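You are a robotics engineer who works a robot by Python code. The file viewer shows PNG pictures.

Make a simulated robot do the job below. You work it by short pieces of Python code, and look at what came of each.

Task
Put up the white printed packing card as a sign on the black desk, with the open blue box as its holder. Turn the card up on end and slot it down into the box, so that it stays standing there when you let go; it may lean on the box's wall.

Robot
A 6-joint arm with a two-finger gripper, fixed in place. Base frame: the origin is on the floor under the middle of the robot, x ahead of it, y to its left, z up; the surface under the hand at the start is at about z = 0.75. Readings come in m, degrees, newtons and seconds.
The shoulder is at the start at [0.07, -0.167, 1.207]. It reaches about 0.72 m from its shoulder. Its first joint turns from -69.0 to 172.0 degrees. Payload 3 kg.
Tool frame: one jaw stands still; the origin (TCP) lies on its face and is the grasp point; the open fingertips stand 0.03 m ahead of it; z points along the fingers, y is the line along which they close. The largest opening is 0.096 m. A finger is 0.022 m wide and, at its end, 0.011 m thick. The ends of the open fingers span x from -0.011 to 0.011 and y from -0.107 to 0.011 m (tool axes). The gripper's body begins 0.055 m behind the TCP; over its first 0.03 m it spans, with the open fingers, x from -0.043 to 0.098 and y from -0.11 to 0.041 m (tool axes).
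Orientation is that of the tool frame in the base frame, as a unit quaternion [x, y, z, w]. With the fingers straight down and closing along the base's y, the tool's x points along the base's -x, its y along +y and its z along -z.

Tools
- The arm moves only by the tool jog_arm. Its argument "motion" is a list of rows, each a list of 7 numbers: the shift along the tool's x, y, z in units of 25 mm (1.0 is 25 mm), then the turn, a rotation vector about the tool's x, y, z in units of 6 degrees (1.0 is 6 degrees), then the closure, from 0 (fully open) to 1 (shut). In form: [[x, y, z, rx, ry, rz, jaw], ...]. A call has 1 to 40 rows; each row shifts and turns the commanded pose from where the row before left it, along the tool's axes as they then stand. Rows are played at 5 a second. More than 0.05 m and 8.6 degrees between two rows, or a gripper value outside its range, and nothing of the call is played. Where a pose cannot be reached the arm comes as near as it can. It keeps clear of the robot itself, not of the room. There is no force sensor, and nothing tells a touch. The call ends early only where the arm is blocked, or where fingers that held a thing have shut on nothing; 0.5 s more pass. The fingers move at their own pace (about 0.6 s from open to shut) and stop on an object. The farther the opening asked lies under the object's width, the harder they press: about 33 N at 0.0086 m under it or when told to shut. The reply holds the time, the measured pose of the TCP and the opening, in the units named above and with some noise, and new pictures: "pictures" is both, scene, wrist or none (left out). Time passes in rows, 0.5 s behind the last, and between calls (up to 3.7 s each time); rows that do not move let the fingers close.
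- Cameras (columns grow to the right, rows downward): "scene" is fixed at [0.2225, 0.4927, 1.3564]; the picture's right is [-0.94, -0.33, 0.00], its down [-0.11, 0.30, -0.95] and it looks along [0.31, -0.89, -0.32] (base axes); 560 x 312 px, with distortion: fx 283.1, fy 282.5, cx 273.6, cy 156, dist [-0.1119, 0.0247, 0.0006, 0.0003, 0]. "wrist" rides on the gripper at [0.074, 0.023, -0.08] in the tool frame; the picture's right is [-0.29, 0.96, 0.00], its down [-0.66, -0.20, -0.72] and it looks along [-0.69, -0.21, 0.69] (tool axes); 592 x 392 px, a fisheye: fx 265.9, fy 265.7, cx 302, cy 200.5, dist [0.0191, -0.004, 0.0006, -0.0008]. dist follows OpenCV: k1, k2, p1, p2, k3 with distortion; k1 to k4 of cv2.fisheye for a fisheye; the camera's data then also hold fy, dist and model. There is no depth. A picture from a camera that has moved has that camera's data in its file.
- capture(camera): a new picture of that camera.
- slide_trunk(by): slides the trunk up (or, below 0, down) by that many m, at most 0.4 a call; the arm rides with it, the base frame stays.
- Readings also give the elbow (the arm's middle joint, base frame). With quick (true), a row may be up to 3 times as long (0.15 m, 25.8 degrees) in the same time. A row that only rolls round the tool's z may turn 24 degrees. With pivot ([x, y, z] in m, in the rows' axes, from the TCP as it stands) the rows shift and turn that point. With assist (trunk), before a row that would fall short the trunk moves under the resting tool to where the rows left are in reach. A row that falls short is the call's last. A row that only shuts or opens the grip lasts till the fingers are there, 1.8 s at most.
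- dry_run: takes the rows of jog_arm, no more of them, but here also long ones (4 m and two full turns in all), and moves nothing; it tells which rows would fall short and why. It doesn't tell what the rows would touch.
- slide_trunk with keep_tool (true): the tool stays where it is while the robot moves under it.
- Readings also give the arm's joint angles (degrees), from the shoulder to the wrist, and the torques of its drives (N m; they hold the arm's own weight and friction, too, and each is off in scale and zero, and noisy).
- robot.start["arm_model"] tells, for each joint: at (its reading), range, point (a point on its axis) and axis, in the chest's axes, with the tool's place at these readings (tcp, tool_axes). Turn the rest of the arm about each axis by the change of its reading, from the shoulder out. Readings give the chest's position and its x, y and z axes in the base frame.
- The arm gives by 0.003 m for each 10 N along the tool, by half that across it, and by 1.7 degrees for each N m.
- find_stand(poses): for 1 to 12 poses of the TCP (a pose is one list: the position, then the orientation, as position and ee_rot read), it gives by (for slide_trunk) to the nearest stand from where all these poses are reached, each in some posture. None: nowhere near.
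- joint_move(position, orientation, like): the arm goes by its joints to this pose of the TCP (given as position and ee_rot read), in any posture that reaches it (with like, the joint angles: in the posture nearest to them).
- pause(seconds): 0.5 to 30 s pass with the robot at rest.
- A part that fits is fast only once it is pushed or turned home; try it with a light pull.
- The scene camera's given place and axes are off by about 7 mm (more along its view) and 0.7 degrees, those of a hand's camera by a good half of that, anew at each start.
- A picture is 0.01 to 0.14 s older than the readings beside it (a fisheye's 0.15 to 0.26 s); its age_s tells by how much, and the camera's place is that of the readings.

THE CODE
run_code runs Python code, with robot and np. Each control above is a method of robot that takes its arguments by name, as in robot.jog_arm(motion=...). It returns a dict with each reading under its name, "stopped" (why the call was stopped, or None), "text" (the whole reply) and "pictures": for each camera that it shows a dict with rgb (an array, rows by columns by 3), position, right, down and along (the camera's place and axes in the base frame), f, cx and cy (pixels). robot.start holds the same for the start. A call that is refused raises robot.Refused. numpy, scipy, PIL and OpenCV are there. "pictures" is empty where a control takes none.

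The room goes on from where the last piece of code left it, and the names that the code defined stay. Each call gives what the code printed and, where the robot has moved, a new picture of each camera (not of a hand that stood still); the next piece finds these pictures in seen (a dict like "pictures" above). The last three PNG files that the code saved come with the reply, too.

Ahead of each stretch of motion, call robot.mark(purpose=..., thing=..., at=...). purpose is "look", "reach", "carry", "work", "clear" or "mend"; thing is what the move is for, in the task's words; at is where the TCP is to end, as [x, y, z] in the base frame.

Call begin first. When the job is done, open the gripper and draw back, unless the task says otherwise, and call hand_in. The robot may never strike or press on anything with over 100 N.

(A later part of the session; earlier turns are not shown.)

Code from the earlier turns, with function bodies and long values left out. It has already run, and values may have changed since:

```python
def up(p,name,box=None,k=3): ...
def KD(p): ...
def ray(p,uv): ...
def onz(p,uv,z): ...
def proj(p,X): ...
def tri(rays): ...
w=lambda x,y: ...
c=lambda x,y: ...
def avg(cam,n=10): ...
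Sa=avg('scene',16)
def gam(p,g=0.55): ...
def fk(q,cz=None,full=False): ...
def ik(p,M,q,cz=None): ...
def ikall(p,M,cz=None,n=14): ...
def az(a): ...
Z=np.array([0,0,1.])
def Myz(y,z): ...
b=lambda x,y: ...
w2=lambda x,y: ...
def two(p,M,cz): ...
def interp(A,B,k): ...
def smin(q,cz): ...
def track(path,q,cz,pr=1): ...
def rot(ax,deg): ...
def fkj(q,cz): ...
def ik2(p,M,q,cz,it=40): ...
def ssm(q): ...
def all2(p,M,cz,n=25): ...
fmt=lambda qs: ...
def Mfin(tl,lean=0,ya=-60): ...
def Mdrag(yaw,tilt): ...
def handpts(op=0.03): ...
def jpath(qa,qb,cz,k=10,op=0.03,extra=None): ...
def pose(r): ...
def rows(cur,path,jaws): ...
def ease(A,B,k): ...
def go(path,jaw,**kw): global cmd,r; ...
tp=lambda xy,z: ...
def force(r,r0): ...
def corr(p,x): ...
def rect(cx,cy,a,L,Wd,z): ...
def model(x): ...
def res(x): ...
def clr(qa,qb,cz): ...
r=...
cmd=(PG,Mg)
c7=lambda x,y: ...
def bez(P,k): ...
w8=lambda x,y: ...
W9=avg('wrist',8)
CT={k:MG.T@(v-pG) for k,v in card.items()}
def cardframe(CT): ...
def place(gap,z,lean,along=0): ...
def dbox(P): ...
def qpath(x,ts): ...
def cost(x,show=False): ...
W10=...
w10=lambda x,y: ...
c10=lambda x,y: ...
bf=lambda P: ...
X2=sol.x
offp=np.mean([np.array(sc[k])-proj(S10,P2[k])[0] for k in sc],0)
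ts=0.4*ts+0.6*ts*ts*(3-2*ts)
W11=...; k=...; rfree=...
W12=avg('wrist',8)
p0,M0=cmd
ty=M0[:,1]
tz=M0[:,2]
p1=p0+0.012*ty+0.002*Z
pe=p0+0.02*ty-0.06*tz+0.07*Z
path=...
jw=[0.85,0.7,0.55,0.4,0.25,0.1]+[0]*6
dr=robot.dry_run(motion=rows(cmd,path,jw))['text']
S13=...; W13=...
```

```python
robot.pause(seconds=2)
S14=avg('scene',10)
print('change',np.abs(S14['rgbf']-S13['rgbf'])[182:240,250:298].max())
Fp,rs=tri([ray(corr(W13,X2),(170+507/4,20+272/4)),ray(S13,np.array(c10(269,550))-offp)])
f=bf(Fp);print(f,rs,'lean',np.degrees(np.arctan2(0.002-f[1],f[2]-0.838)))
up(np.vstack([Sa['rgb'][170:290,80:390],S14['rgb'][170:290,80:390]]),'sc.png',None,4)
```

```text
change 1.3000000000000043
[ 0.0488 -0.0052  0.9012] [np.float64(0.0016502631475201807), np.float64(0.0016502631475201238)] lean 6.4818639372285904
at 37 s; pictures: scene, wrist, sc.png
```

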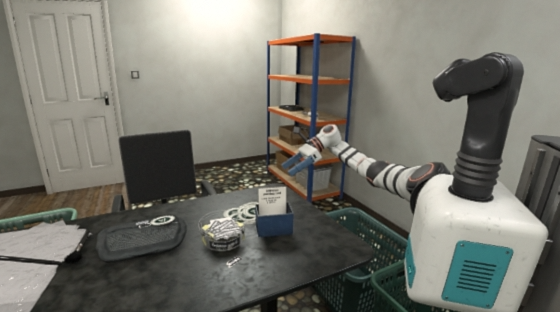

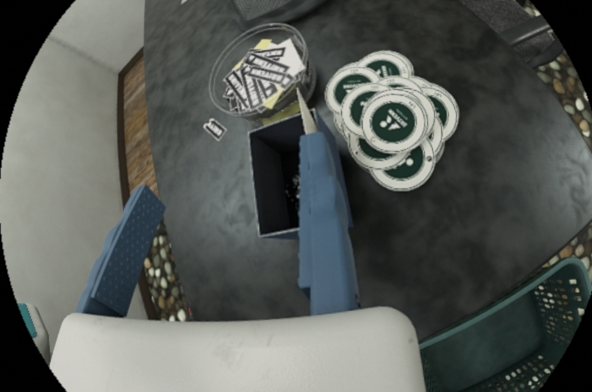

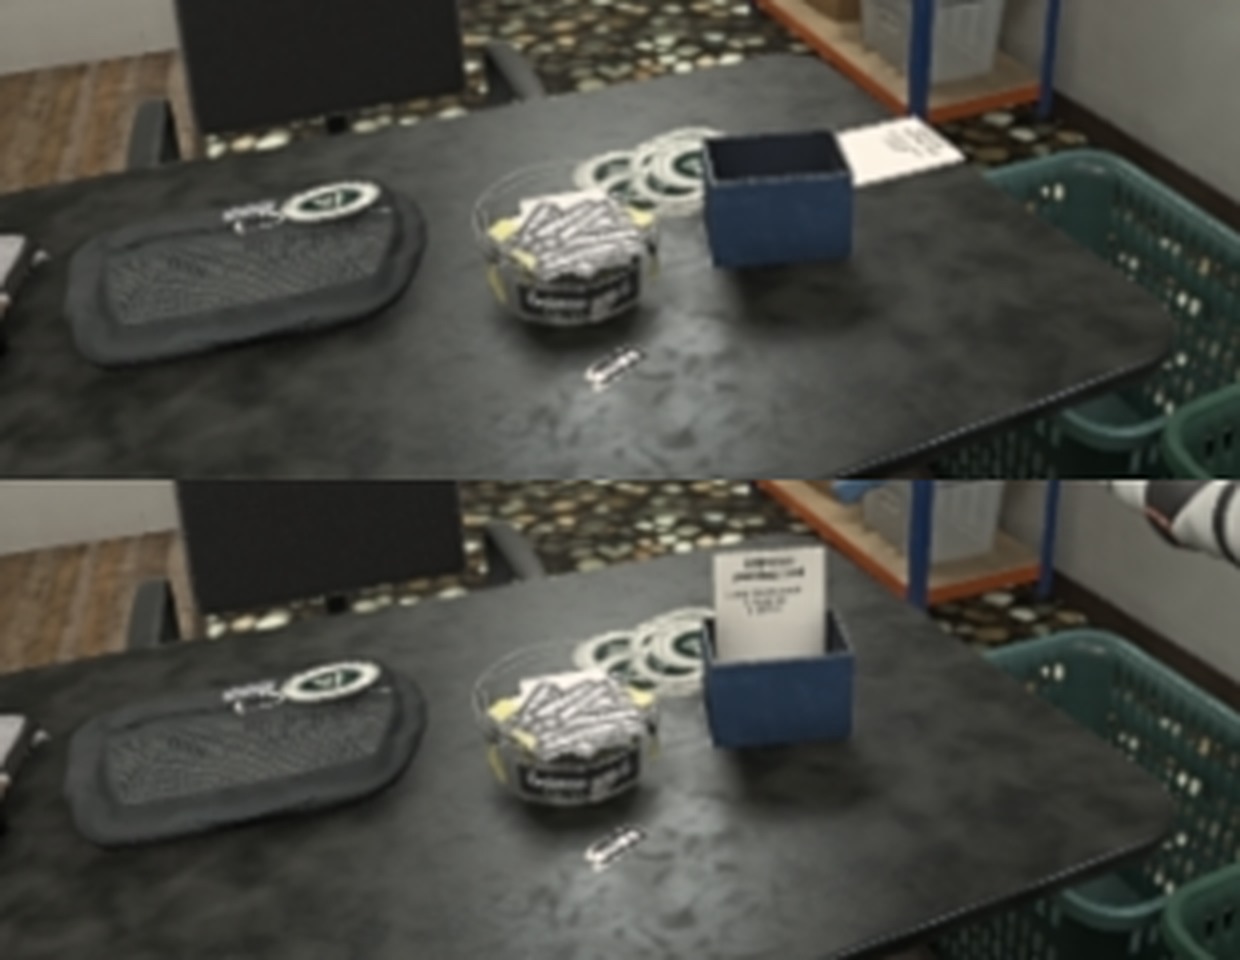

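Request:
hand_in()

```text
Handed in.
```

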